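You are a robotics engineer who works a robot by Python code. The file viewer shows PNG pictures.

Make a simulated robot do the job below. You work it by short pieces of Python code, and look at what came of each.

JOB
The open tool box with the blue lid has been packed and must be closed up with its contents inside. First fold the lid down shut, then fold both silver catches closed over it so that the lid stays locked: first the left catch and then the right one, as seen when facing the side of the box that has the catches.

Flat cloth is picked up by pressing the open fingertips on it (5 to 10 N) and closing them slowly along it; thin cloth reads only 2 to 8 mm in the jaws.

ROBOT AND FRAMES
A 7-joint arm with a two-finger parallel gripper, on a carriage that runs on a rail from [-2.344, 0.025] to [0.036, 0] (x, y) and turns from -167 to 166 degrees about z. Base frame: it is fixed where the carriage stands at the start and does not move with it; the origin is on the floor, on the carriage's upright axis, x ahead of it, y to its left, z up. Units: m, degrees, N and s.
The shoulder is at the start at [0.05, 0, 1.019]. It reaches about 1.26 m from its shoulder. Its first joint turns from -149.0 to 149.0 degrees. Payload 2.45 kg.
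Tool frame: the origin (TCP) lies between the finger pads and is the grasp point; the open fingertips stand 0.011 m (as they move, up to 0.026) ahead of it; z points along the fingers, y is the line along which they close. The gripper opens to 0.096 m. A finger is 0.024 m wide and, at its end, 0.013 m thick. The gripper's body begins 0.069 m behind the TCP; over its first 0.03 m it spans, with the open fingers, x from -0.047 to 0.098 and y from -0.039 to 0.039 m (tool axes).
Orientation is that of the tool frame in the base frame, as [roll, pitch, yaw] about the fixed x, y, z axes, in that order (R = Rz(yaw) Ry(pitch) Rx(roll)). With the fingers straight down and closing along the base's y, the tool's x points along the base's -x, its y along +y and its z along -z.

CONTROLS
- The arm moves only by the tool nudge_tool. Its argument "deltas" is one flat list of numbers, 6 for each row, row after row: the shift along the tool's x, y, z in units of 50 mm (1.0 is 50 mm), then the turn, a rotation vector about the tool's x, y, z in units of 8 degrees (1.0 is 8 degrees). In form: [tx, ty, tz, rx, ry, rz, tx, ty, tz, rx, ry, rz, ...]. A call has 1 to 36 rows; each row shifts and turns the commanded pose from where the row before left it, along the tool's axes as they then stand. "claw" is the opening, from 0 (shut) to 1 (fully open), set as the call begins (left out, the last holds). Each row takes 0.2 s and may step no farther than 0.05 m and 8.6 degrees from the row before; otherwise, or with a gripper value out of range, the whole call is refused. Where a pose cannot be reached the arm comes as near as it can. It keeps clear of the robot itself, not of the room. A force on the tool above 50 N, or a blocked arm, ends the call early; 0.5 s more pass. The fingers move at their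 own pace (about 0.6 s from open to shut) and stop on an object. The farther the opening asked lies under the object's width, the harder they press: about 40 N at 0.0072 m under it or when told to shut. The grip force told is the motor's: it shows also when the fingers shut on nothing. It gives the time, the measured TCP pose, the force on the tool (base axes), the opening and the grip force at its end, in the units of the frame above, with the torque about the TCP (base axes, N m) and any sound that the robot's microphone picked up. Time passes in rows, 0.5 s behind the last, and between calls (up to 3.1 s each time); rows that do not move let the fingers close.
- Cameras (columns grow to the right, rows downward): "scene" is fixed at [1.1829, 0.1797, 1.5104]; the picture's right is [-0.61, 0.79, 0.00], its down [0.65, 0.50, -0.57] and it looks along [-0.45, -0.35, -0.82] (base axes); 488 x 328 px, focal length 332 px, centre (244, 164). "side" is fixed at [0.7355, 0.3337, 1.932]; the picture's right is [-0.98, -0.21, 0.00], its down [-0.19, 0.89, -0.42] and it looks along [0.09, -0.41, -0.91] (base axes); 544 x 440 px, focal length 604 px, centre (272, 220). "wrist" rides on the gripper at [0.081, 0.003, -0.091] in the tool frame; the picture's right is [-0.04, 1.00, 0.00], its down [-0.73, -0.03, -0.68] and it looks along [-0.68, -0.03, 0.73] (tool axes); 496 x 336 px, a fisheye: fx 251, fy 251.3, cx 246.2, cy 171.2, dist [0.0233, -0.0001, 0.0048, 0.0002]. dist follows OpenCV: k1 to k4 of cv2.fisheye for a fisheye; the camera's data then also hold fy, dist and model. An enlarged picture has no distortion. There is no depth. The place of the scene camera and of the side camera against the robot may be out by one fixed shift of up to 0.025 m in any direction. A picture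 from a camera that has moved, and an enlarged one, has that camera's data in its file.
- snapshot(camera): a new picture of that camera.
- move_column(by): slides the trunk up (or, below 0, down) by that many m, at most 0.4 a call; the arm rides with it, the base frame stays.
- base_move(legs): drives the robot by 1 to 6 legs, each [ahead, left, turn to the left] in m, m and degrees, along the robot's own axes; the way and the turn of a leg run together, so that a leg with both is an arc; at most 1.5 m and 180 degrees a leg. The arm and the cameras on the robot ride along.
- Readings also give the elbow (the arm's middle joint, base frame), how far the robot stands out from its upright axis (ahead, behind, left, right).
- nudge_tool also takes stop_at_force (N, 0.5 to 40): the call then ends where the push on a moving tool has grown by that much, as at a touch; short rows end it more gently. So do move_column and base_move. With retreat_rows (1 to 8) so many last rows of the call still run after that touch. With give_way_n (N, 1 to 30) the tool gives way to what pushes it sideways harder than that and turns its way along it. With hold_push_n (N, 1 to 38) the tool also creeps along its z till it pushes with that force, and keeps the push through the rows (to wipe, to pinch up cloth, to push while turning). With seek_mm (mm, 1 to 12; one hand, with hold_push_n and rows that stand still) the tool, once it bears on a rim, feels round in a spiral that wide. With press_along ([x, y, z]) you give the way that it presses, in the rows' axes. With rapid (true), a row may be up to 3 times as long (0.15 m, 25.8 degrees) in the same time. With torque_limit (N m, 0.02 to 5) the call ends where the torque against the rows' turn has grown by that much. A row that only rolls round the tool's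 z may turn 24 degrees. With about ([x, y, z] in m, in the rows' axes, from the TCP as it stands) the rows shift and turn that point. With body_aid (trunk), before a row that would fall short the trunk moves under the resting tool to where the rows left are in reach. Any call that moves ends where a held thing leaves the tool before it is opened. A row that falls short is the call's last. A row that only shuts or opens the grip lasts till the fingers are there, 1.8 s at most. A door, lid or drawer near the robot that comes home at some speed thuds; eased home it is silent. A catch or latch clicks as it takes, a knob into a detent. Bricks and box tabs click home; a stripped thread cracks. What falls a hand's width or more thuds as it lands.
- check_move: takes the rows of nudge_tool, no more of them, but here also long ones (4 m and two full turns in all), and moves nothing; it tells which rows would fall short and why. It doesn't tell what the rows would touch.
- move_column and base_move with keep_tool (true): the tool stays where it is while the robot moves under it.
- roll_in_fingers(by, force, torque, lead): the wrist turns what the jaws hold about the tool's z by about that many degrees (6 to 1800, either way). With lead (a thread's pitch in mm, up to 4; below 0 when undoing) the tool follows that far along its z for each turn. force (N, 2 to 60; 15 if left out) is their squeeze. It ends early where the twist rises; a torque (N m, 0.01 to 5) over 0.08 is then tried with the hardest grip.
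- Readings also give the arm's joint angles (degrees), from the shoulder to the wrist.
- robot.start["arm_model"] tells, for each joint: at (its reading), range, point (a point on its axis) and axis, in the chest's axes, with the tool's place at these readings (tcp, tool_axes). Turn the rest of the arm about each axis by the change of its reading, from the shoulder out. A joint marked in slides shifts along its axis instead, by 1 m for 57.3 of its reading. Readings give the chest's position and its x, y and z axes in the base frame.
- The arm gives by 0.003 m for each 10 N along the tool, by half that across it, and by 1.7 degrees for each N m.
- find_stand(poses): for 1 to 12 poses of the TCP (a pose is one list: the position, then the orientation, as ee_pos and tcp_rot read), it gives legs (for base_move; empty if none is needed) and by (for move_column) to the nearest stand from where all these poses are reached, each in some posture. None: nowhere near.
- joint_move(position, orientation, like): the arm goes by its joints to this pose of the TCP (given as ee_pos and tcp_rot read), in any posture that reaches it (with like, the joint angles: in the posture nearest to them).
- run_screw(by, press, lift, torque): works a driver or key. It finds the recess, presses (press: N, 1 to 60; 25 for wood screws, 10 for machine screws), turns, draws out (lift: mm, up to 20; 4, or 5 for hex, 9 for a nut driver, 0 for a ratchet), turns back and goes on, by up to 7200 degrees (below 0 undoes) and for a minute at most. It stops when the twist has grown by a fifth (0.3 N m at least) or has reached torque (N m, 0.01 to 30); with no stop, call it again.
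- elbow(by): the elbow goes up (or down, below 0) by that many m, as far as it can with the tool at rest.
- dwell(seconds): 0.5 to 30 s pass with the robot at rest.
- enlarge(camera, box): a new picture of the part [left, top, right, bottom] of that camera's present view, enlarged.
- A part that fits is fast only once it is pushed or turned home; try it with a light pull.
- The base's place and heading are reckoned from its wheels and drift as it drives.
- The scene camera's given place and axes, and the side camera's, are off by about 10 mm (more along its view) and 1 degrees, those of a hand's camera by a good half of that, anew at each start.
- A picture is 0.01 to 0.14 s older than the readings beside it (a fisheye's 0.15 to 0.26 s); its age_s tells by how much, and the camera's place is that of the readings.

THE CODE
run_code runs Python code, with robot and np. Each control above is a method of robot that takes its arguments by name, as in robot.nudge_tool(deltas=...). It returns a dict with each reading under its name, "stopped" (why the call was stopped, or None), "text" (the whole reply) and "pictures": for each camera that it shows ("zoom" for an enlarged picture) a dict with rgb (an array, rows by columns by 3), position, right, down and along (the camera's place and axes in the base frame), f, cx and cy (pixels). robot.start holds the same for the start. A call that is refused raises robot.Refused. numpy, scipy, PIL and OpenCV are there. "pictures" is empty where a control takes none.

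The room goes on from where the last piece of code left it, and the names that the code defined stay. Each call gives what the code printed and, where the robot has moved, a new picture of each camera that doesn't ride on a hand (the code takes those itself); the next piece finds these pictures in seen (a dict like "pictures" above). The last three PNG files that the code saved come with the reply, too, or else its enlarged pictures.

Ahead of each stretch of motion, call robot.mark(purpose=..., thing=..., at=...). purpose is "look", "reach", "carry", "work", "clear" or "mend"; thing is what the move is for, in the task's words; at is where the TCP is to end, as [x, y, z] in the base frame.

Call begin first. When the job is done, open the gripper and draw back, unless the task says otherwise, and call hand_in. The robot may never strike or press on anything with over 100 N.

Request:
begin()

```text
The code runs in /workdir/runs/start0.
time_s: 0.0
ee_pos: [0.6298, -0.1973, 1.0589]
tcp_rot: [-180.0, 0.0, -179.9]
wrist_force: [0.2, 0.2, -0.1]
moment: [0.0, 0.0, 0.0]
opening: 0.0959
gripper_force: 0.1
joint angles: [18.8, 112.7, 5.8, 5.8, 0.0, -112.7, -18.8]
elbow: [0.5411, -0.1674, 1.236]
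trunk travel left (down, up): [-0.524, 0.186]
robot x, y, heading: [0.0001, -0.0055, 0.0]
stands out: [0.676, 2.555, 0.297, 0.267]
chest position: [0.0004, 0.0004, 1.0192]
chest axes: [[1.0, 0.0, 0.0], [0.0, 1.0, 0.0], [0.0, 0.0, 1.0]]
at 0 s; pictures: scene, side
```

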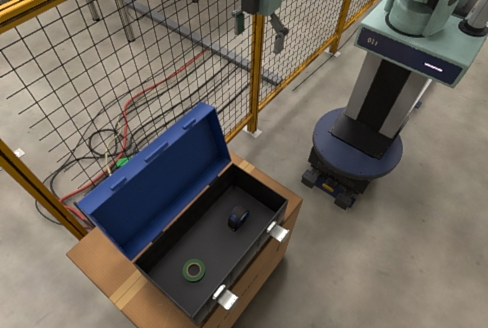

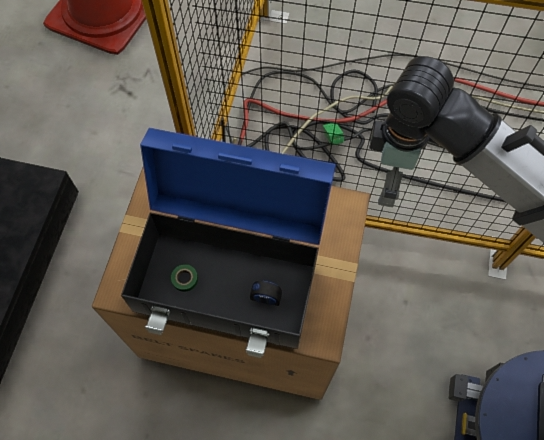

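```python
from PIL import Image
print(robot.start.keys())
print(robot.start['arm_model'])
for k,v in robot.start['pictures'].items():
    print(k,{a:b for a,b in v.items() if a!='rgb'})
def sv(p,name,s=1):
    im=Image.fromarray(np.asarray(p['rgb']).astype(np.uint8))
    if s!=1: im=im.resize((int(im.width*s),int(im.height*s)),Image.LANCZOS)
    im.save(name)
z1=robot.enlarge(camera='scene',box=[60,90,310,328])['pictures']['zoom']
z2=robot.enlarge(camera='side',box=[100,110,360,370])['pictures']['zoom']
w=robot.snapshot(camera='wrist')['pictures']['wrist']
for z in (z1,z2,w): print(z['rgb'].shape,{a:b for a,b in z.items() if a!='rgb'})
sv(z1,'a.png');sv(z2,'b.png');sv(w,'c.png',2)
```

```text
dict_keys(['stopped', 'text', 'time_s', 'ee_pos', 'tcp_rot', 'wrist_force', 'moment', 'opening', 'gripper_force', 'joint angles', 'elbow', 'trunk travel left (down, up)', 'robot x, y, heading', 'stands out', 'chest position', 'chest axes', 'pictures', 'arm_model'])
{'at': [18.81, 112.74, 5.84, 5.84, 0.0, -112.74, -18.82], 'range': [[-147.0, 147.0], [38.0, 138.0], [0.0, 17.0], [0.0, 17.0], [-164.0, 164.0], [-115.0, 115.0], [-172.0, 172.0]], 'point': [[0.05, 0.0, -0.13], [0.05, 0.0, 0.0], [0.4357, -0.1314, 0.1708], [0.5421, -0.1676, 0.2179], [0.5421, -0.1676, 0.2179], [0.6294, -0.1974, 0.2566], [0.6294, -0.1974, 0.1916]], 'axis': [[0.0, 0.0, -1.0], [-0.3225, -0.9466, 0.0], [0.873, -0.2974, 0.3866], [0.873, -0.2974, 0.3866], [0.873, -0.2974, 0.3866], [-0.3225, -0.9466, 0.0], [0.0001, -0.0001, -1.0]], 'slides': [False, False, True, True, False, False, False], 'tcp': [0.6294, -0.1974, 0.04], 'tool_axes': [[-1.0, -0.0001, -0.0001], [-0.0001, 1.0, -0.0001], [0.0001, -0.0001, -1.0]]}
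scene {'position': array([1.1829, 0.1797, 1.5104]), 'right': array([-0.6113,  0.7914,  0.    ]), 'down': array([ 0.6485,  0.5009, -0.5732]), 'along': array([-0.4536, -0.3504, -0.8194]), 'f': 331.5, 'cx': 244.0, 'cy': 164.0, 'age_s': 0.043}
wrist {'position': array([ 0.548 , -0.1938,  1.15  ]), 'right': array([0.0396, 0.9992, 0.0018]), 'down': array([ 0.7322, -0.0303,  0.6804]), 'along': array([ 0.6799, -0.0257, -0.7328]), 'f': 251.0, 'cx': 246.2, 'cy': 171.2, 'fy': 251.3, 'dist': array([ 0.0233, -0.0001,  0.0048,  0.0002]), 'model': 'fisheye', 'age_s': 0.181}
side {'position': array([0.7355, 0.3337, 1.932 ]), 'right': array([-0.9766, -0.2149,  0.    ]), 'down': array([-0.1948,  0.8855, -0.4218]), 'along': array([ 0.0906, -0.412 , -0.9067]), 'f': 604.4, 'cx': 272.0, 'cy': 220.0, 'age_s': 0.101}
(328, 488, 3) {'position': array([1.1829, 0.1797, 1.5104]), 'right': array([-0.6113,  0.7914,  0.    ]), 'down': array([ 0.6485,  0.5009, -0.5732]), 'along': array([-0.4536, -0.3504, -0.8194]), 'f': 456.8, 'cx': 325.3, 'cy': 102.0, 'age_s': 0.043}
(440, 544, 3) {'position': array([0.7355, 0.3337, 1.932 ]), 'right': array([-0.9766, -0.2149,  0.    ]), 'down': array([-0.1948,  0.8855, -0.4218]), 'along': array([ 0.0906, -0.412 , -0.9067]), 'f': 1022.9, 'cx': 343.1, 'cy': 186.2, 'age_s': 0.101}
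(336, 496, 3) {'position': array([ 0.548 , -0.1938,  1.15  ]), 'right': array([0.0396, 0.9992, 0.0018]), 'down': array([ 0.7322, -0.0303,  0.6804]), 'along': array([ 0.6799, -0.0257, -0.7328]), 'f': 251.0, 'cx': 246.2, 'cy': 171.2, 'fy': 251.3, 'dist': array([ 0.0233, -0.0001,  0.0048,  0.0002]), 'model': 'fisheye', 'age_s': 0.181}
at 0 s; pictures: a.png, b.png, c.png
```

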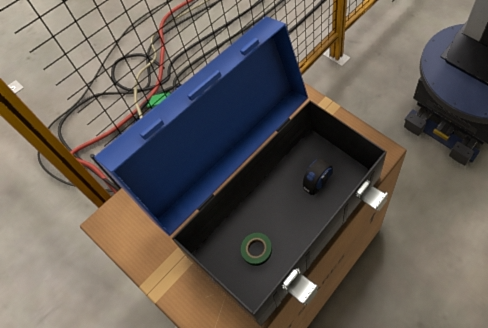

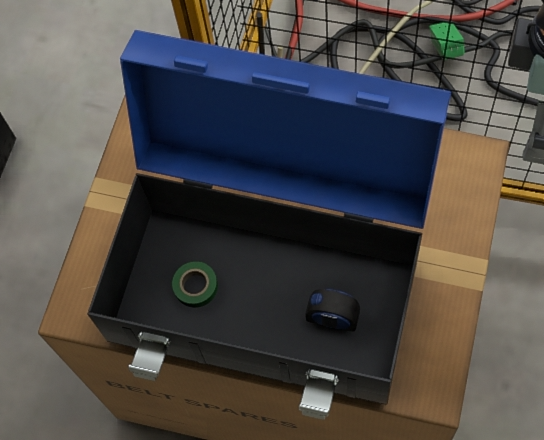

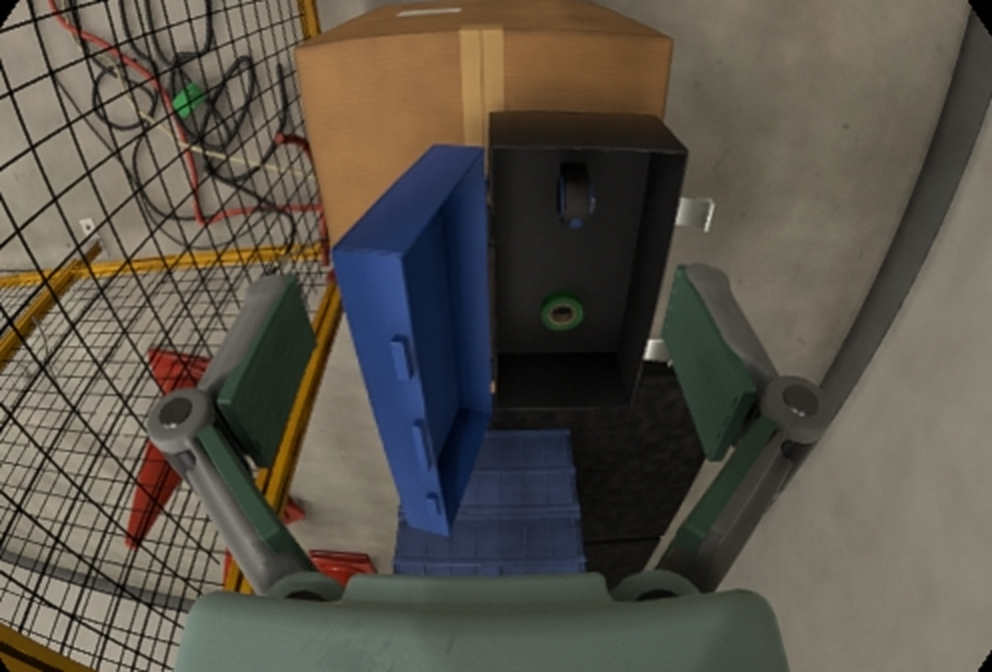

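```python
def zoom(cam,box):
    return robot.enlarge(camera=cam,box=box)['pictures']['zoom']
za=zoom('scene',[190,265,270,319]); zb=zoom('scene',[240,205,320,259])
zc=zoom('side',[115,280,195,345]); zd=zoom('side',[225,305,305,370])
def tile(ps,name,cols=2,s=1):
    ims=[Image.fromarray(np.asarray(p['rgb']).astype(np.uint8)) for p in ps]
    W=max(i.width for i in ims);H=max(i.height for i in ims)
    rows=(len(ims)+cols-1)//cols
    o=Image.new('RGB',(W*cols,H*rows))
    for k,i in enumerate(ims): o.paste(i,((k%cols)*W,(k//cols)*H))
    if s!=1:o=o.resize((int(o.width*s),int(o.height*s)),Image.LANCZOS)
    o.save(name)
tile([za,zb,zc,zd],'a.png')
ze=zoom('wrist',[310,70,390,140]); zf=zoom('wrist',[160,110,270,280])
tile([ze,zf],'b.png')
print({a:b for a,b in ze.items() if a!='rgb'})
```

```text
{'position': array([ 0.548 , -0.1938,  1.15  ]), 'right': array([0.0396, 0.9992, 0.0018]), 'down': array([ 0.7322, -0.0303,  0.6804]), 'along': array([ 0.6799, -0.0257, -0.7328]), 'f': 1187.2, 'cx': -309.4, 'cy': 606.6, 'age_s': 0.181}
at 0 s; pictures: a.png, b.png
```

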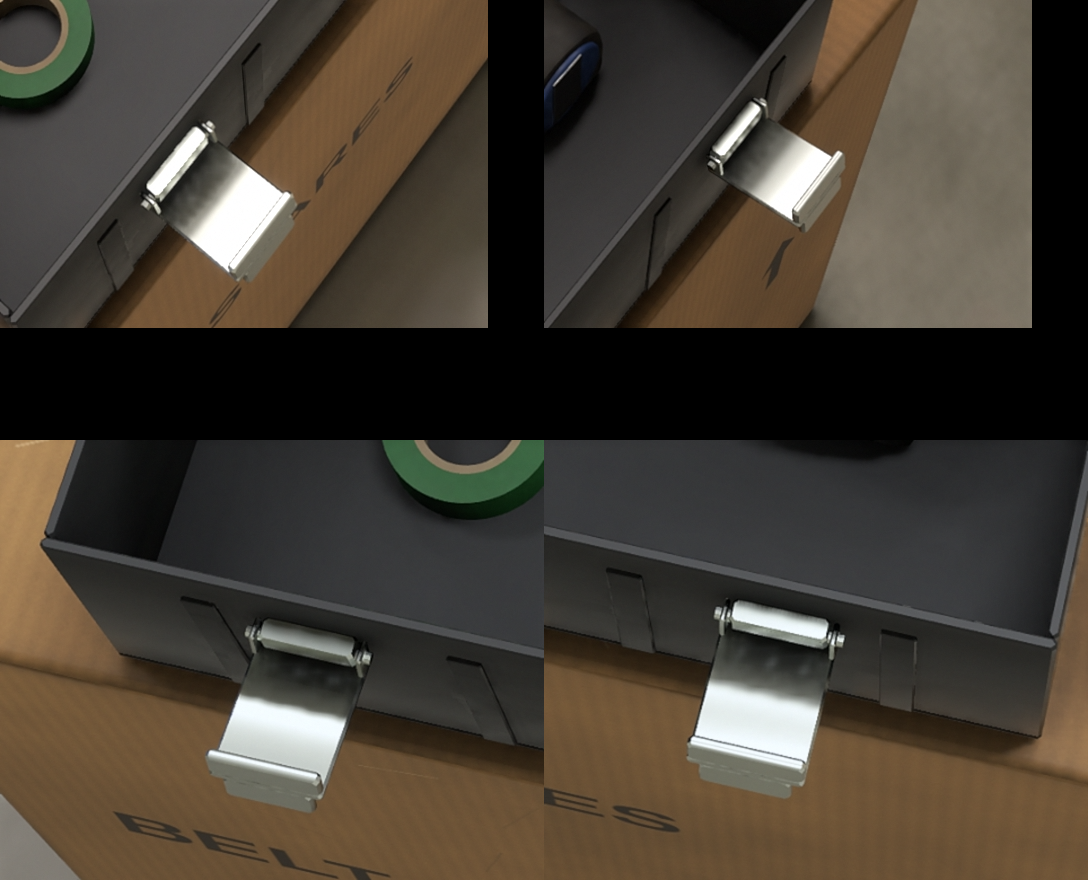

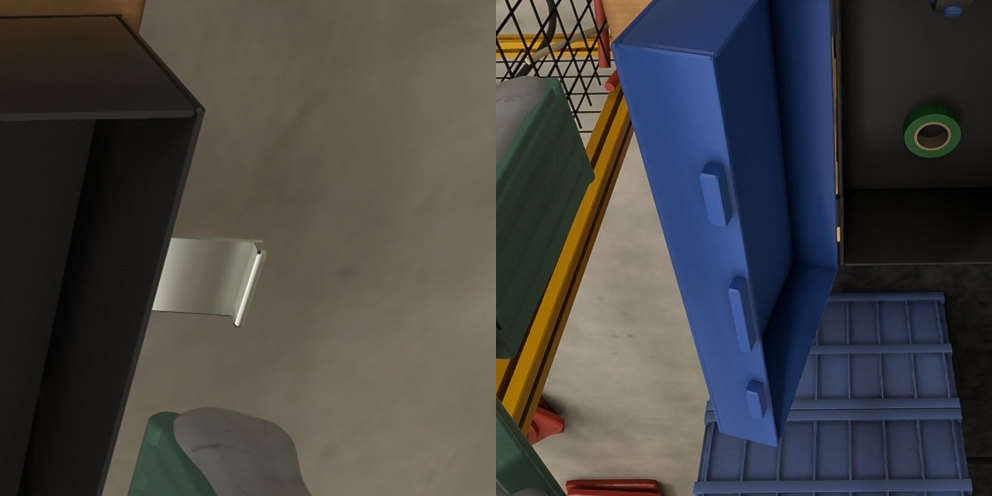

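```python
from PIL import ImageDraw
def grid(p,step=50,s=2):
    im=Image.fromarray(np.asarray(p['rgb']).astype(np.uint8))
    a=np.asarray(im).astype(float)/255
    im=Image.fromarray((255*a**0.7).astype(np.uint8))
    im=im.resize((im.width*s,im.height*s),Image.LANCZOS)
    return im
Z={}
Z['s1']=zoom('scene',[70,95,250,270]); Z['s2']=zoom('scene',[115,155,305,328])
Z['d1']=zoom('side',[130,120,345,255]); Z['d2']=zoom('side',[110,200,330,360])
Z['w1']=zoom('wrist',[160,50,365,275])
grid(Z['s1']).save('a.png');grid(Z['s2']).save('b.png');grid(Z['w1']).save('c.png')
for k in Z: print(k,Z[k]['rgb'].shape)
```

```text
s1 (328, 488, 3)
s2 (328, 488, 3)
d1 (440, 544, 3)
d2 (440, 544, 3)
w1 (496, 496, 3)
at 0 s; pictures: a.png, b.png, c.png
```

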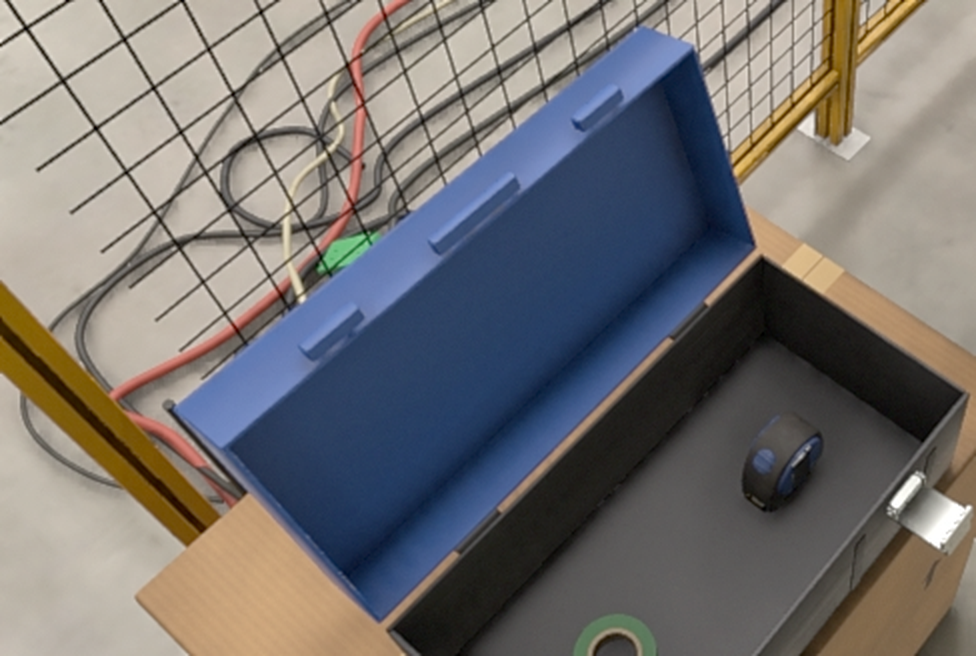

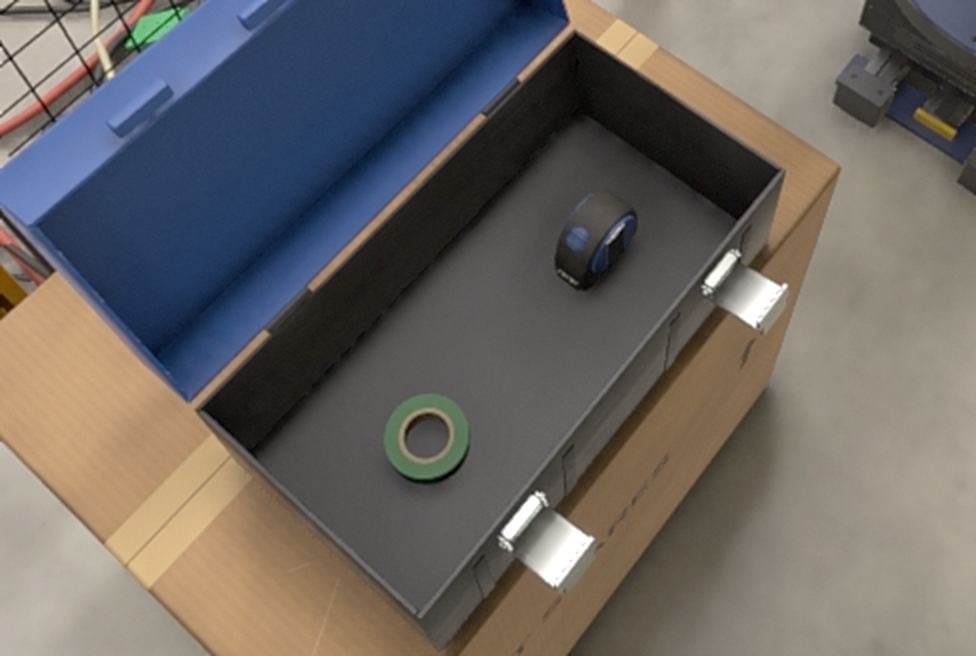

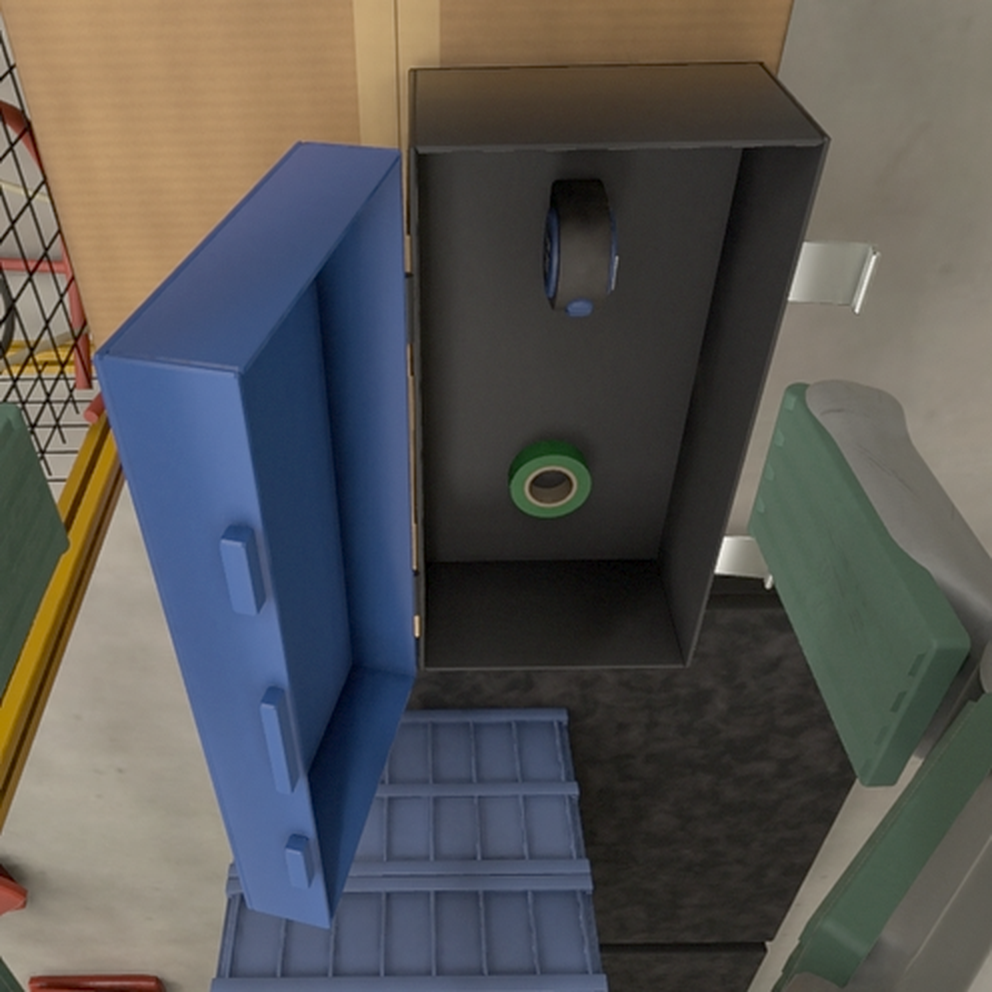

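```python
grid(Z['d1']).save('d.png');grid(Z['d2']).save('e.png')
```

```text
at 0 s; pictures: d.png, e.png
```

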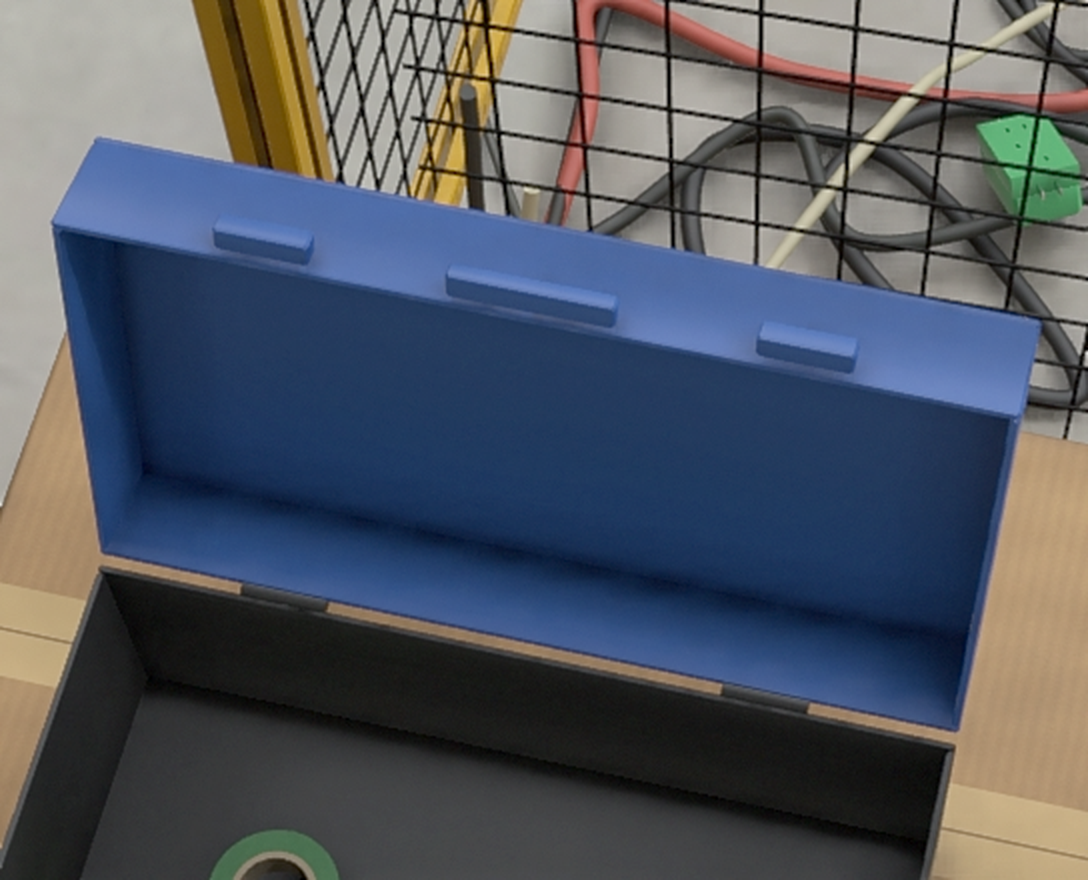

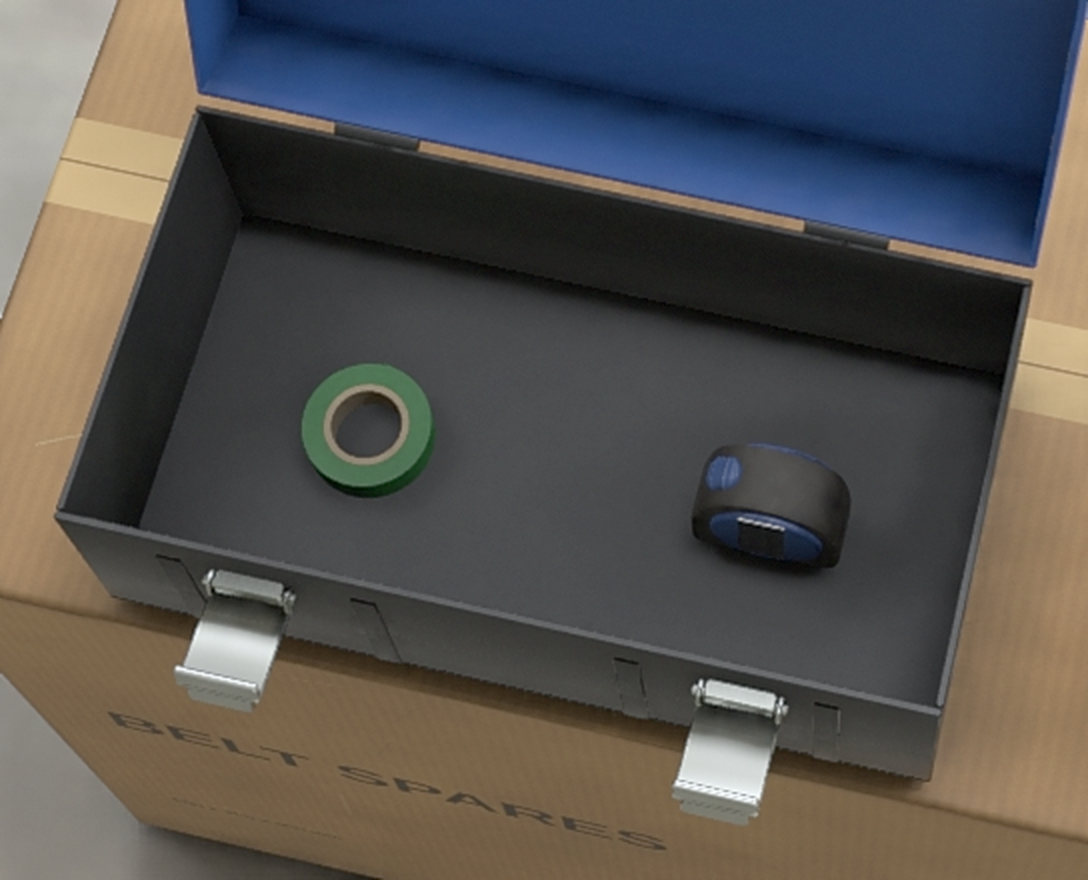

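```python
from scipy.optimize import least_squares
from scipy.spatial.transform import Rotation as Rot
Z.update(za=za,zb=zb,zc=zc,zd=zd,ze=ze)
camof={'s1':'scene','s2':'scene','za':'scene','zb':'scene','d1':'side','d2':'side','zc':'side','zd':'side','w1':'wrist','ze':'wrist'}
O2={'BL':dict(s1=(387,630),s2=(196,410),w1=(421,669),d1=(101,567),d2=(196,106)),
'BR':dict(s1=(762,254),s2=(575,31),w1=(414,147),d1=(955,745),d2=(1031,282)),
'FL':dict(s2=(421,617),w1=(690,668),d2=(56,516)),
'FR':dict(s1=(968,394),s2=(785,171),w1=(830,139),d2=(942,713)),
'LFL':dict(s1=(226,449),s2=(30,228),w1=(331,928),d1=(53,224)),
'LFR':dict(s1=(694,46),w1=(240,369),d1=(1020,417)),
'LTL':dict(s1=(174,409),w1=(246,908),d1=(97,139)),
'LTR':dict(s1=(642,26),w1=(100,354),d1=(1040,321)),
'LBL':dict(s1=(379,621),s2=(189,401),d1=(103,552),d2=(199,92)),
'LBR':dict(s1=(755,246),s2=(569,23),w1=(400,150),d1=(959,730),d2=(1035,266)),
'LTBR':dict(w1=(299,142)),
'bFR':dict(w1=(763,62),d2=(930,780)),'bFL':dict(d2=(113,597),s2=(438,648)),'bBR':dict(w1=(411,69))}
obs=[(n,k,(uv[0]/2,uv[1]/2)) for n,d in O2.items() for k,uv in d.items()]
O1={'pL1':dict(za=(148,203),zc=(249,192)),'pL2':dict(za=(210,127),zc=(367,218)),
'pR1':dict(zb=(169,164),zd=(175,172)),'pR2':dict(zb=(218,103),zd=(297,200)),
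'tL1':dict(za=(232,270),zc=(209,316)),'tL2':dict(za=(290,195),zc=(321,340)),
'tR1':dict(zb=(253,215),zd=(145,302),ze=(238,325)),'tR2':dict(zb=(296,154),zd=(262,325),ze=(262,251))}
obs+=[(n,k,uv) for n,d in O1.items() for k,uv in d.items()]
names=['cx','cy','zr','yaw','L','W','H','T','ang','hy','hz','cu','pv','pw','pl','tv','tw','tl']
x0=[0.85,-0.12,0.7,0,0.38,0.18,0.1,0.05,105,0.004,0,0.1,0.008,-0.015,0.02,0.06,-0.01,0.02]
def model(q):
    g=dict(zip(names,q)); L,W,H,T=g['L']/2,g['W']/2,g['H'],g['T']
    a=np.radians(g['ang']); h=np.array([-W-g['hy'],g['hz']])
    def lid(u,v,w):
        d=np.array([v,w])-h
        return (u,h[0]+d[0]*np.cos(a)-d[1]*np.sin(a),h[1]+d[0]*np.sin(a)+d[1]*np.cos(a))
    P={'BL':(L,-W,0),'BR':(-L,-W,0),'FL':(L,W,0),'FR':(-L,W,0),'bFR':(-L,W,-H),'bFL':(L,W,-H),'bBR':(-L,-W,-H),
    'LFL':lid(L,W,0),'LFR':lid(-L,W,0),'LTL':lid(L,W,T),'LTR':lid(-L,W,T),'LBL':lid(L,-W,0),'LBR':lid(-L,-W,0),'LTBR':lid(-L,-W,T)}
    for s,sg in (('L',1),('R',-1)):
        for i,e in ((1,1),(2,-1)):
            P[f'p{s}{i}']=(sg*g['cu']+e*g['pl'],W+g['pv'],g['pw'])
            P[f't{s}{i}']=(sg*g['cu']+e*g['tl'],W+g['tv'],g['tw'])
    R=Rot.from_euler('z',g['yaw'],degrees=True).as_matrix()
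    return {k:R@np.array(v)+np.array([g['cx'],g['cy'],g['zr']]) for k,v in P.items()}
def proj(p,X,e=np.zeros(6)):
    R=Rot.from_rotvec(e[3:]).as_matrix()
    A=np.array([p['right'],p['down'],p['along']])@R.T
    c=A@(np.asarray(X)-p['position']-e[:3])
    return np.array([p['cx']+p['f']*c[0]/c[2],p['cy']+p['f']*c[1]/c[2]])
n=len(names)
def res(x):
    P=model(x[:n]); E=dict(scene=x[n:n+6],side=x[n+6:n+12],wrist=x[n+12:n+18]); sh=x[n+18:n+21]
    r=[]
    for nm,k,uv in obs: r+=list((proj(Z[k],P[nm],E[camof[k]])-uv)/(1.0 if k[0]!='z' else 2.0))
    for c in ('scene','side'): r+=list((E[c][:3]-sh)/0.008)+list(E[c][3:]/np.radians(0.7))
    r+=list(E['wrist'][:3]/0.004)+list(E['wrist'][3:]/np.radians(0.4))+list(sh/0.012)
    return np.array(r)
s=least_squares(res,np.r_[x0,np.zeros(21)],x_scale='jac')
sd=np.sqrt(np.diag(np.linalg.inv(s.jac.T@s.jac)))
for a,b,c in zip(names,s.x,sd): print(a,round(b,4),round(c,4))
print(np.round(s.x[n:],4), np.sqrt(np.mean(s.fun**2)))
for k,v in model(s.x[:n]).items(): print(k,np.round(v,4))
G=dict(zip(names,s.x)); E=dict(scene=s.x[n:n+6],side=s.x[n+6:n+12],wrist=s.x[n+12:n+18])
```

```text
cx 0.9249 0.0058
cy -0.1004 0.0047
zr 0.6672 0.0079
yaw -1.0407 0.3048
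L 0.3999 0.005
W 0.2062 0.0026
H 0.1236 0.0024
T 0.0535 0.0009
ang 104.5836 0.2569
hy 0.0049 0.0004
hz 0.0003 0.0006
cu 0.1125 0.0014
pv 0.0071 0.0006
pw -0.0244 0.0016
pl 0.0198 0.0004
tv 0.0508 0.0008
tw -0.0183 0.0012
tl 0.0185 0.0003
[-0.0102 -0.0087  0.0008  0.0179  0.0016 -0.0044 -0.0122  0.0015  0.0032
 -0.0028  0.0019 -0.0121  0.001   0.0003 -0.0002  0.0006  0.0122  0.006
 -0.0092 -0.003   0.0016] 0.5315052507519341
BL [ 1.123  -0.2071  0.6672]
BR [ 0.7231 -0.1999  0.6672]
FL [ 1.1267e+00 -1.0000e-03  6.6720e-01]
FR [0.7269 0.0063 0.6672]
bFR [0.7269 0.0063 0.5436]
bFL [ 1.1267e+00 -1.0000e-03  5.4360e-01]
bBR [ 0.7231 -0.1999  0.5436]
LFL [ 1.1219 -0.2648  0.8719]
LFR [ 0.7221 -0.2575  0.8719]
LTL [ 1.121  -0.3166  0.8584]
LTR [ 0.7211 -0.3093  0.8584]
LBL [ 1.1229 -0.2129  0.6724]
LBR [ 0.723  -0.2056  0.6724]
LTBR [ 0.7221 -0.2574  0.6589]
pL1 [1.0593 0.0074 0.6428]
tL1 [1.0588 0.0511 0.6489]
pL2 [1.0196 0.0081 0.6428]
tL2 [1.0217 0.0517 0.6489]
pR1 [0.8343 0.0114 0.6428]
tR1 [0.8338 0.0551 0.6489]
pR2 [0.7946 0.0122 0.6428]
tR2 [0.7967 0.0558 0.6489]
at 0 s; pictures: none, as the robot has not moved
```

```python
Z['ts']=zoom('scene',[118,127,198,181]);Z['td']=zoom('side',[190,125,280,198]);Z['tw']=zoom('wrist',[180,160,240,245])
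camof.update(ts='scene',td='side',tw='wrist')
grid(Z['ts']).save('a.png');grid(Z['td']).save('b.png');grid(Z['tw']).save('c.png')
def ray(p,uv,e=np.zeros(6)):
    R=Rot.from_rotvec(e[3:]).as_matrix()
    d=R@(p['right']*(uv[0]-p['cx'])/p['f']+p['down']*(uv[1]-p['cy'])/p['f']+p['along'])
    return p['position']+e[:3],d/np.linalg.norm(d)
def onz(p,uv,z,e=np.zeros(6)):
    o,d=ray(p,uv,e); return o+d*(z-o[2])/d[2]
S=robot.start['pictures']
print(onz(S['side'],(498,264),0,E['side']),onz(S['scene'],(253,132),0,E['scene']),onz(S['scene'],(333,55),0,E['scene']),onz(S['side'],(270,14),0,E['side']))
for uv in [(93,306),(338,362),(369,193)]: print(onz(S['side'],uv,0.5436,E['side']))
```

```text
[ 0.11170116 -0.54786811  0.        ] [ 1.21322264e-01 -5.38029343e-01  2.22044605e-16] [-0.81050327 -0.51366159  0.        ] [ 1.10489692 -1.48782616  0.        ]
[1.22358747 0.00510483 0.5436    ]
[0.63125639 0.01747906 0.5436    ]
[ 0.62122976 -0.43061421  0.5436    ]
at 0 s; pictures: a.png, b.png, c.png
```

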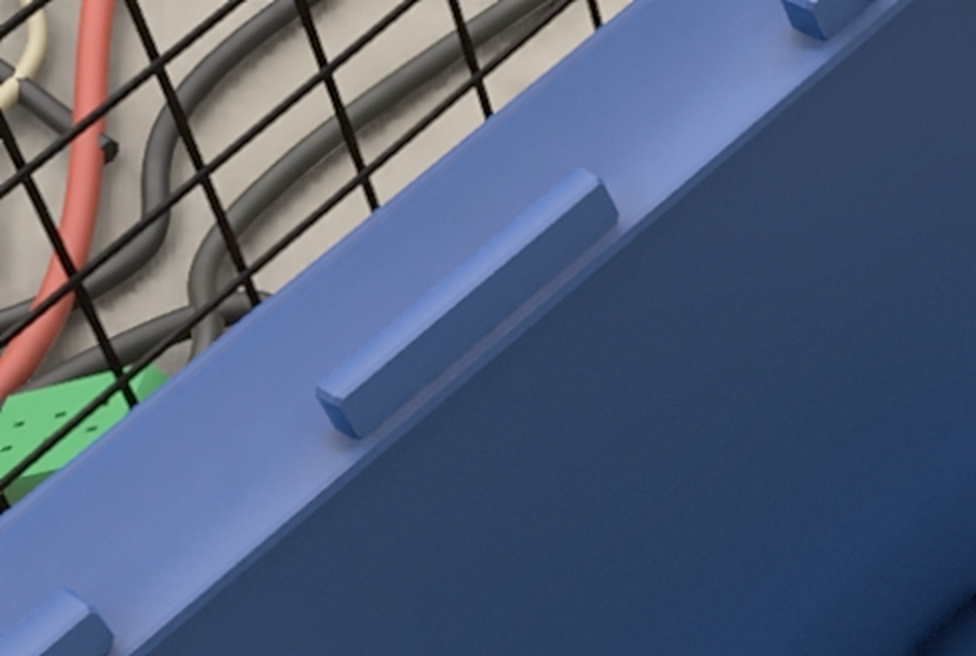

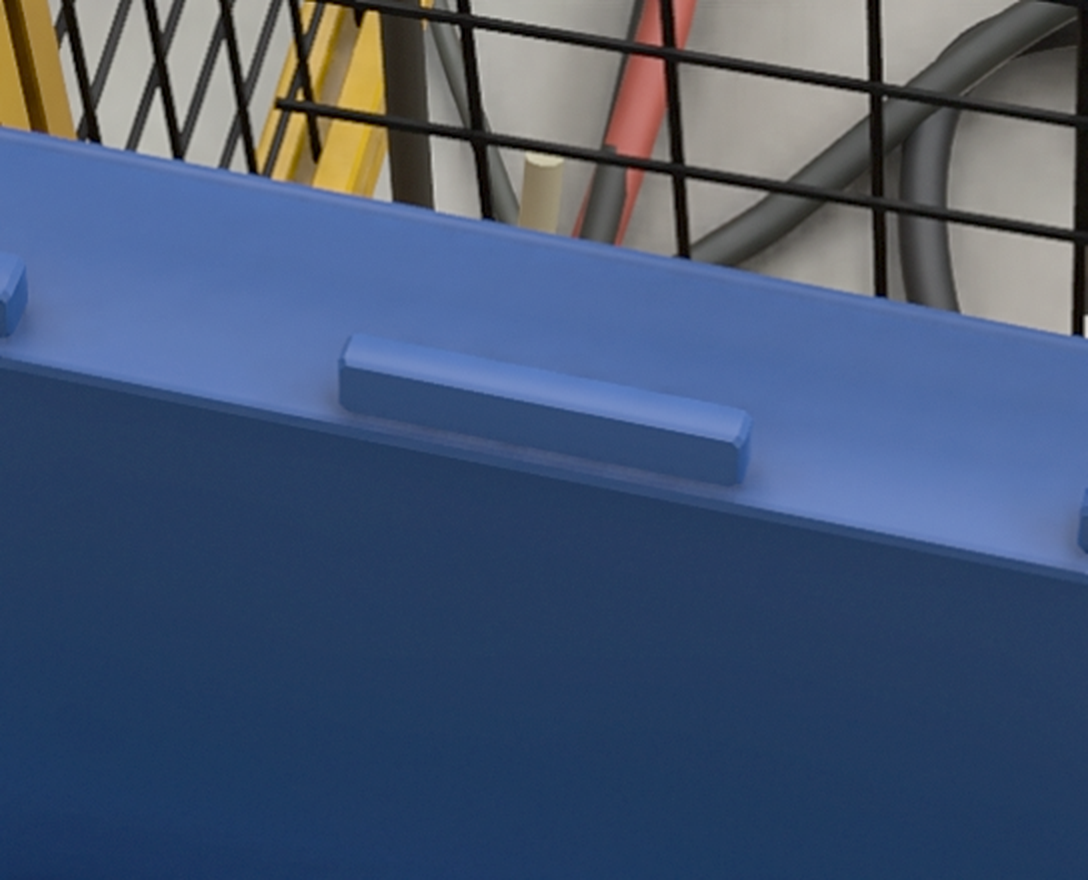

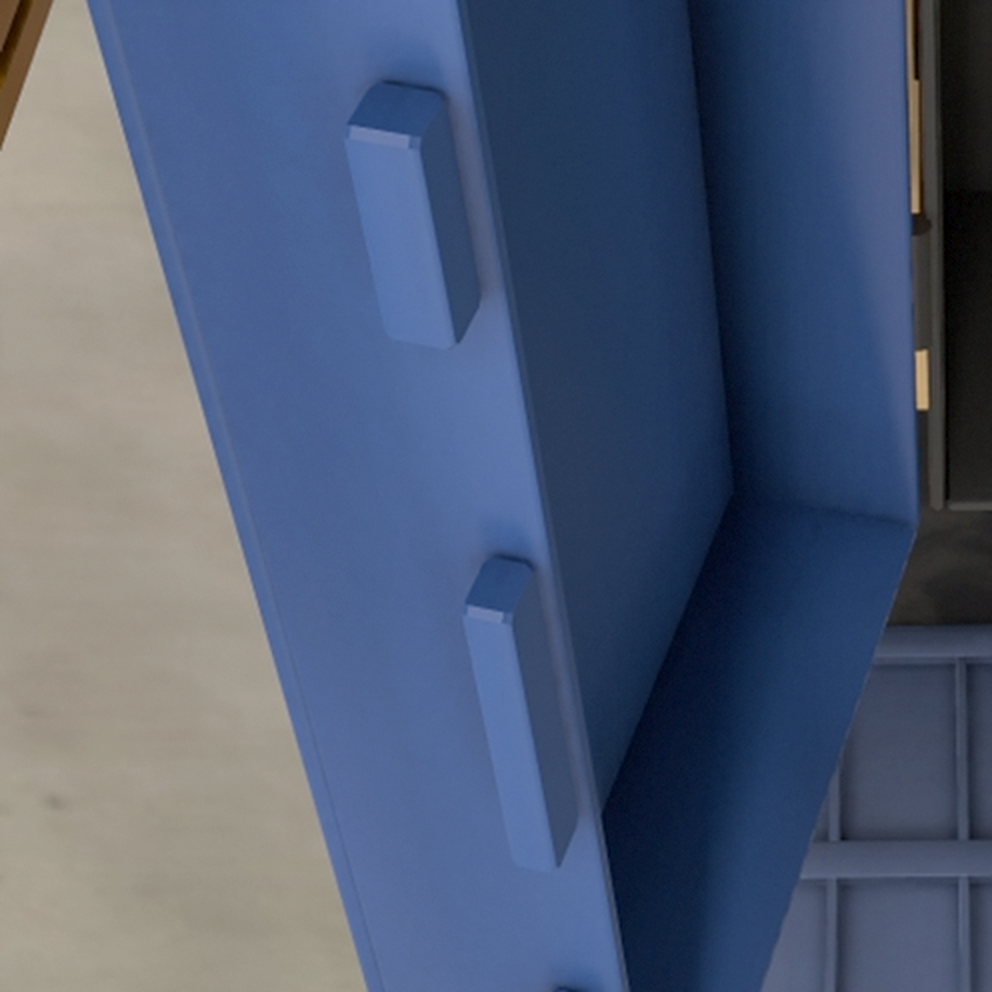

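```python
def tri(rays):
    A=np.zeros((3,3));b=np.zeros(3)
    for o,d in rays:
        M=np.eye(3)-np.outer(d,d);A+=M;b+=M@o
    X=np.linalg.solve(A,b)
    return X,[round(float(np.linalg.norm(np.cross(X-o,d))),4) for o,d in rays]
def frames(G):
    Rb=Rot.from_euler('z',G['yaw'],degrees=True).as_matrix(); C=np.array([G['cx'],G['cy'],G['zr']])
    Hg=C+Rb@np.array([0,-G['W']/2-G['hy'],G['hz']])
    return Rb,C,Hg
Rb,C,Hg=frames(G)
def Rl(a): return Rb@Rot.from_euler('x',a,degrees=True).as_matrix()
T2={'baseR':dict(ts=(620,218),td=(744,487),tw=(534,562)),'baseL':dict(ts=(358,440),td=(339,408),tw=(579,824)),
'topR_in':dict(ts=(603,180),td=(742,444),tw=(512,616)),'topL_in':dict(ts=(338,403),td=(339,362),tw=(558,870)),
'topR_out':dict(ts=(583,167),td=(751,410),tw=(464,610)),'topL_out':dict(ts=(316,388),td=(349,333),tw=(516,866))}
for k,d in T2.items():
    X,e=tri([ray(Z[c],np.array(uv)/2,E[camof[c]]) for c,uv in d.items()])
    print(k,np.round(X,4),np.round(Rl(G['ang']).T@(X-Hg),4),e)
print('wall r',G['W']+G['hy'])
def toolR_lid(a):
    R=Rl(a); z=-R[:,1]; x=-R[:,0]; return np.c_[x,np.cross(z,x),z]
def rpy(R): return Rot.from_matrix(R).as_euler('xyz',degrees=True)
poses=[list(Hg+Rl(a)@np.array([0,0.238,0.009]))+list(rpy(toolR_lid(a))) for a in (104.6,80,50,25,0)]
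for u in (0.1125,-0.1125):
    poses.append(list(C+Rb@np.array([u,0.103+0.07,-0.05]))+list(rpy(toolR_lid(0))))
print(np.round(poses,3))
print(robot.find_stand(poses=[[float(x) for x in p] for p in poses])['text'])
```

```text
baseR [ 0.8873 -0.2636  0.8736] [-0.0347  0.2135  0.0022] [0.0004, 0.0007, 0.0004]
baseL [ 0.957  -0.2644  0.8744] [0.035  0.2141 0.0016] [0.0003, 0.0007, 0.0004]
topR_in [ 0.8875 -0.2659  0.884 ] [-0.0344  0.2241  0.0018] [0.0003, 0.0006, 0.0003]
topL_in [ 0.9568 -0.2673  0.8838] [0.0349 0.224  0.002 ] [0.0003, 0.0004, 0.0002]
topR_out [ 0.8872 -0.2729  0.8828] [-0.0345  0.2247  0.0089] [0.0005, 0.0004, 0.0007]
topL_out [ 0.9566 -0.2741  0.8827] [0.0349 0.2246 0.0089] [0.0003, 0.0007, 0.0006]
wall r 0.2110594642537702
[[ 9.22000e-01 -2.77000e-01  8.96000e-01  1.65400e+02  0.00000e+00
   1.78959e+02]
 [ 9.24000e-01 -1.76000e-01  9.04000e-01 -1.70000e+02  0.00000e+00
   1.78959e+02]
 [ 9.26000e-01 -6.20000e-02  8.56000e-01 -1.40000e+02  0.00000e+00
   1.78959e+02]
 [ 9.27000e-01  3.00000e-03  7.76000e-01 -1.15000e+02  0.00000e+00
   1.78959e+02]
 [ 9.27000e-01  3.00000e-02  6.77000e-01 -9.00000e+01  0.00000e+00
   1.78959e+02]
 [ 1.04100e+00  7.00000e-02  6.17000e-01 -9.00000e+01  0.00000e+00
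   1.78959e+02]
 [ 8.16000e-01  7.50000e-02  6.17000e-01 -9.00000e+01  0.00000e+00
   1.78959e+02]]
legs: None
by: None
at 0 s; pictures: scene, side
```

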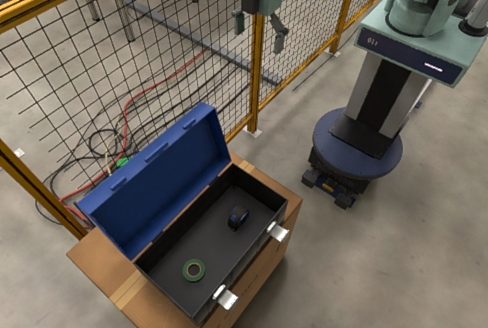

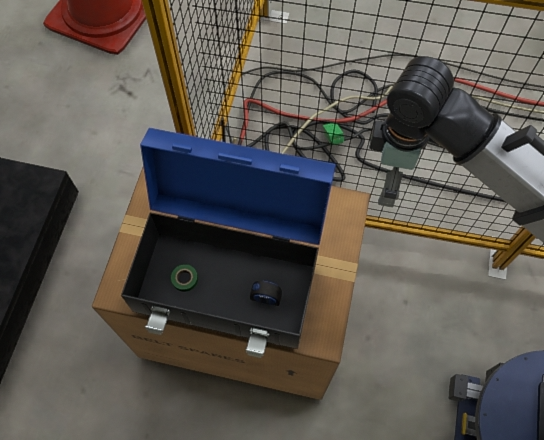

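```python
AM=robot.start['arm_model']
def fk(q,chest=np.array([0.0004,0.0004,1.0192])):
    T=np.eye(4)
    for i in range(7):
        d=q[i]-AM['at'][i]; a=np.array(AM['axis'][i]);a=a/np.linalg.norm(a); p=np.array(AM['point'][i]); M=np.eye(4)
        if AM['slides'][i]: M[:3,3]=a*d/57.3
        else:
            R=Rot.from_rotvec(a*np.radians(d)).as_matrix(); M[:3,:3]=R; M[:3,3]=p-R@p
        T=T@M
    return T[:3,:3]@np.array(AM['tcp'])+T[:3,3]+chest, T[:3,:3]@np.array(AM['tool_axes']).T
def ik(p,R,q0=None,cz=1.0192):
    q0=np.array(AM['at'] if q0 is None else q0)
    ex=lambda v:[v[0],v[1],v[2],v[2],v[3],v[4],v[5]]
    def f(v):
        a,b=fk(ex(v),np.array([0.0004,0.0004,cz])); return np.r_[a-p,0.3*Rot.from_matrix(b@R.T).as_rotvec()]
    s=least_squares(f,q0[[0,1,2,4,5,6]]); return np.array(ex(s.x))
for cz in (1.0192,0.85):
    q=None
    for p in poses:
        q=ik(np.array(p[:3]),Rot.from_euler('xyz',p[3:],degrees=True).as_matrix(),q,cz); print(cz,np.round(q,1))
for p in poses: 
    r=robot.find_stand(poses=[[float(x) for x in p]]); print(r['legs'],r['by'])
```

```text
1.0192 [  20.9   95.3   13.6   13.6   13.9 -100.   -18. ]
1.0192 [  9.   96.3  12.3  12.3  -9.9 -94.8  -8.9]
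1.0192 [ -5.   90.2  12.1  12.1 -39.8 -94.    4.5]
1.0192 [-12.8  80.5  13.   13.  -62.8 -98.2  14.6]
1.0192 [ -15.6   69.5   14.8   14.8  -84.  -105.5   21.4]
1.0192 [ -16.1   68.8   18.6   18.6  -83.6 -105.9   22.1]
1.0192 [ -20.7   63.9   13.    13.   -80.1 -109.4   27.8]
0.85 [  20.9  105.3   14.5   14.5   14.6 -109.8  -15.4]
0.85 [   9.   106.8   13.3   13.3  -10.3 -105.1  -10.8]
0.85 [  -5.   101.    12.5   12.5  -40.9 -102.3   -2.6]
0.85 [ -12.8   91.1   12.7   12.7  -64.6 -103.     4.9]
0.85 [ -15.6   79.3   13.5   13.5  -86.8 -106.3   11.2]
0.85 [ -16.1   77.3   17.2   17.2  -86.1 -106.7   13.2]
0.85 [ -20.7   74.2   11.3   11.3  -83.8 -110.9   17. ]
[[0.0332, -0.0004, 0.0]] 0.0
[[0.0332, -0.0004, 0.0]] 0.0
[[0.0332, -0.0004, 0.0]] 0.0
[[0.0332, -0.0004, 0.0]] -0.1
[[0.0332, -0.0004, 0.0]] -0.3
None None
[[0.0332, -0.0004, 0.0]] -0.2
at 0 s; pictures: scene, side
```

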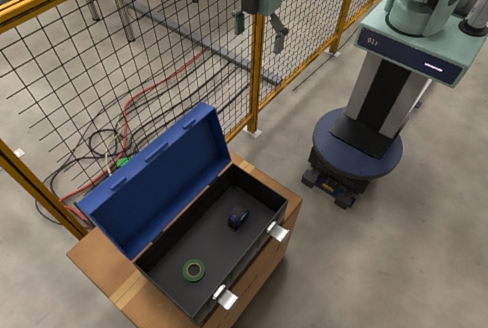

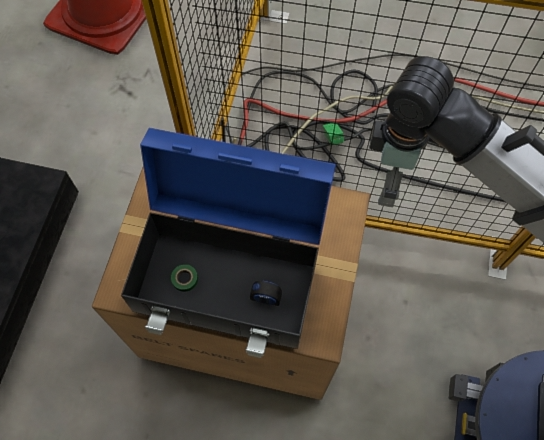

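```python
from scipy.spatial.transform import Slerp
def Rm(r): return Rot.from_euler('xyz',r['tcp_rot'],degrees=True).as_matrix()
cur=[np.array(robot.start['ee_pos'],float),Rm(robot.start)]
def rows_for(path,start=None):
    p,R=start or cur; D=[]
    for p2,R2 in path:
        D+=list(R.T@(p2-p)/0.05)+list(np.degrees(Rot.from_matrix(R.T@R2).as_rotvec())/8); p,R=p2,R2
    return [float(x) for x in D]
def ease(n,k=0.3):
    t=(np.arange(n)+0.5)/n; v=np.minimum(1,np.minimum(t,1-t)/k+0.15); c=np.cumsum(v); return c/c[-1]
def line(p2,R2,n,start=None,smooth=True):
    p,R=start or cur; sl=Slerp([0,1],Rot.from_matrix([R,R2]))
    return [(p+(p2-p)*t,sl(min(t,1)).as_matrix()) for t in (ease(n) if smooth else np.arange(1,n+1)/n)]
def go(path,**kw):
    global last
    last=robot.nudge_tool(deltas=rows_for(path),**kw)
    print(last['text'])
    if last['stopped']: cur[:]=[np.array(last['ee_pos'],float),Rm(last)]
    else: cur[:]=[path[-1][0].copy(),path[-1][1].copy()]
    print('err',np.round(np.array(last['ee_pos'])-path[-1][0],4),np.round(np.degrees(Rot.from_matrix(Rm(last)@path[-1][1].T).as_rotvec()),2))
    return last
a0=G['ang']
pre=Hg+Rl(a0)@np.array([0,0.278,0.006])
path=line(pre,toolR_lid(a0),11)
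print(robot.check_move(deltas=rows_for(path))['text'])
robot.mark(purpose='reach',thing='blue lid',at=[float(x) for x in pre])
go(path,claw=0.32)
w=robot.snapshot(camera='wrist')['pictures']['wrist']; sv(w,'a.png',2)
```

```text
every row is in reach
time_s: 2.8
ee_pos: [0.9204, -0.2842, 0.9358]
tcp_rot: [165.3, -0.1, 178.8]
wrist_force: [-0.7, -1.1, -0.2]
moment: [-0.02, -0.04, 0.01]
opening: 0.0311
gripper_force: 0.0
joint angles: [21.3, 97.6, 13.8, 13.8, 14.1, -102.6, -17.6]
elbow: [0.8275, -0.3047, 1.1301]
joints allow a turn about the tool's z of: [190.0, -150.0]
trunk travel left (down, up): [-0.524, 0.186]
robot x, y, heading: [0.0001, -0.0055, 0.0]
stands out: [0.968, 2.555, 0.296, 0.395]
chest position: [0.0004, 0.0003, 1.0192]
chest axes: [[1.0, 0.0, 0.0], [0.0, 1.0, 0.0001], [0.0, -0.0001, 1.0]]
err [-0.0012 -0.      0.0007] [ 0.12  0.1  -0.16]
at 3 s; pictures: scene, side, a.png
```

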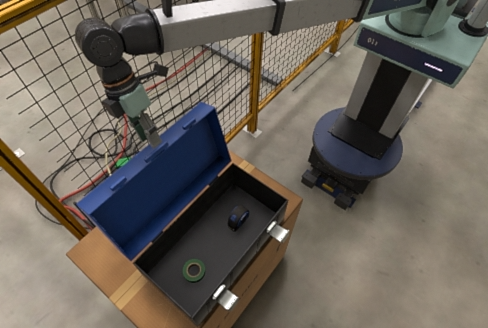

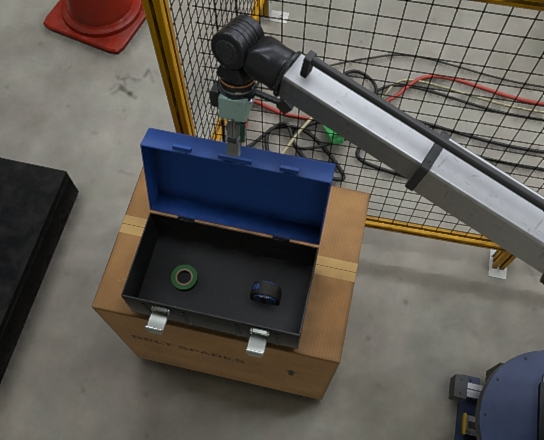

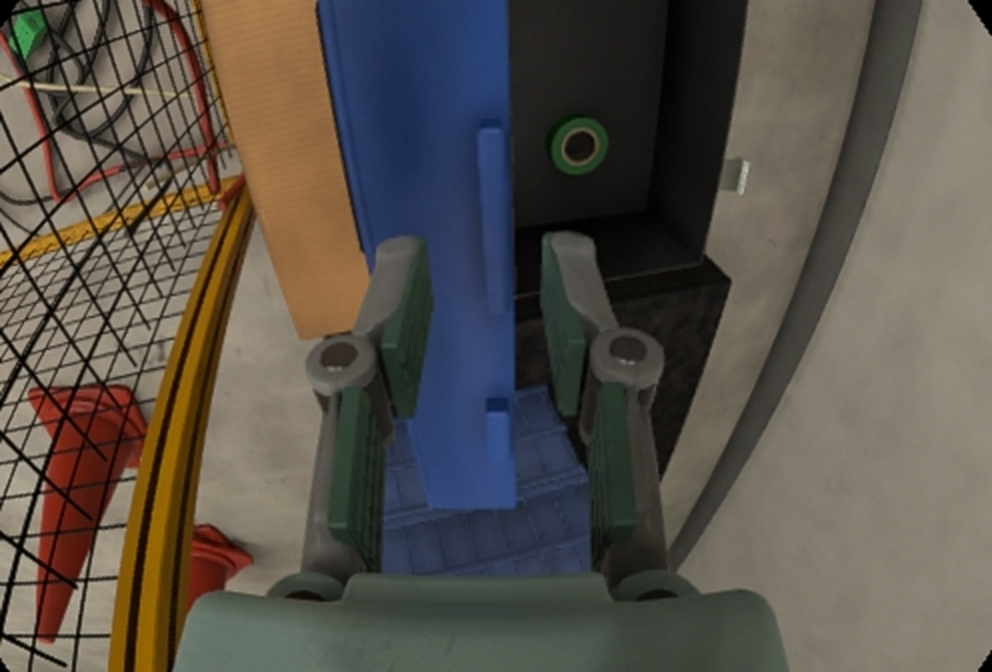

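```python
Z['w2']=zoom('wrist',[170,40,385,265]);Z['w2b']=zoom('wrist',[190,50,305,170]);Z['fs']=zoom('scene',[115,110,195,164]);Z['fd']=zoom('side',[190,105,280,178])
camof.update(w2='wrist',w2b='wrist',fs='scene',fd='side')
pose2=(np.array(last['ee_pos']),Rm(last))
grid(Z['w2']).save('a.png');grid(Z['w2b']).save('b.png')
o=Image.new('RGB',(1088,656+880));o.paste(grid(Z['fs']),(0,0));o.paste(grid(Z['fd']),(0,656));o.save('c.png')
```

```text
at 3 s; pictures: a.png, b.png, c.png
```

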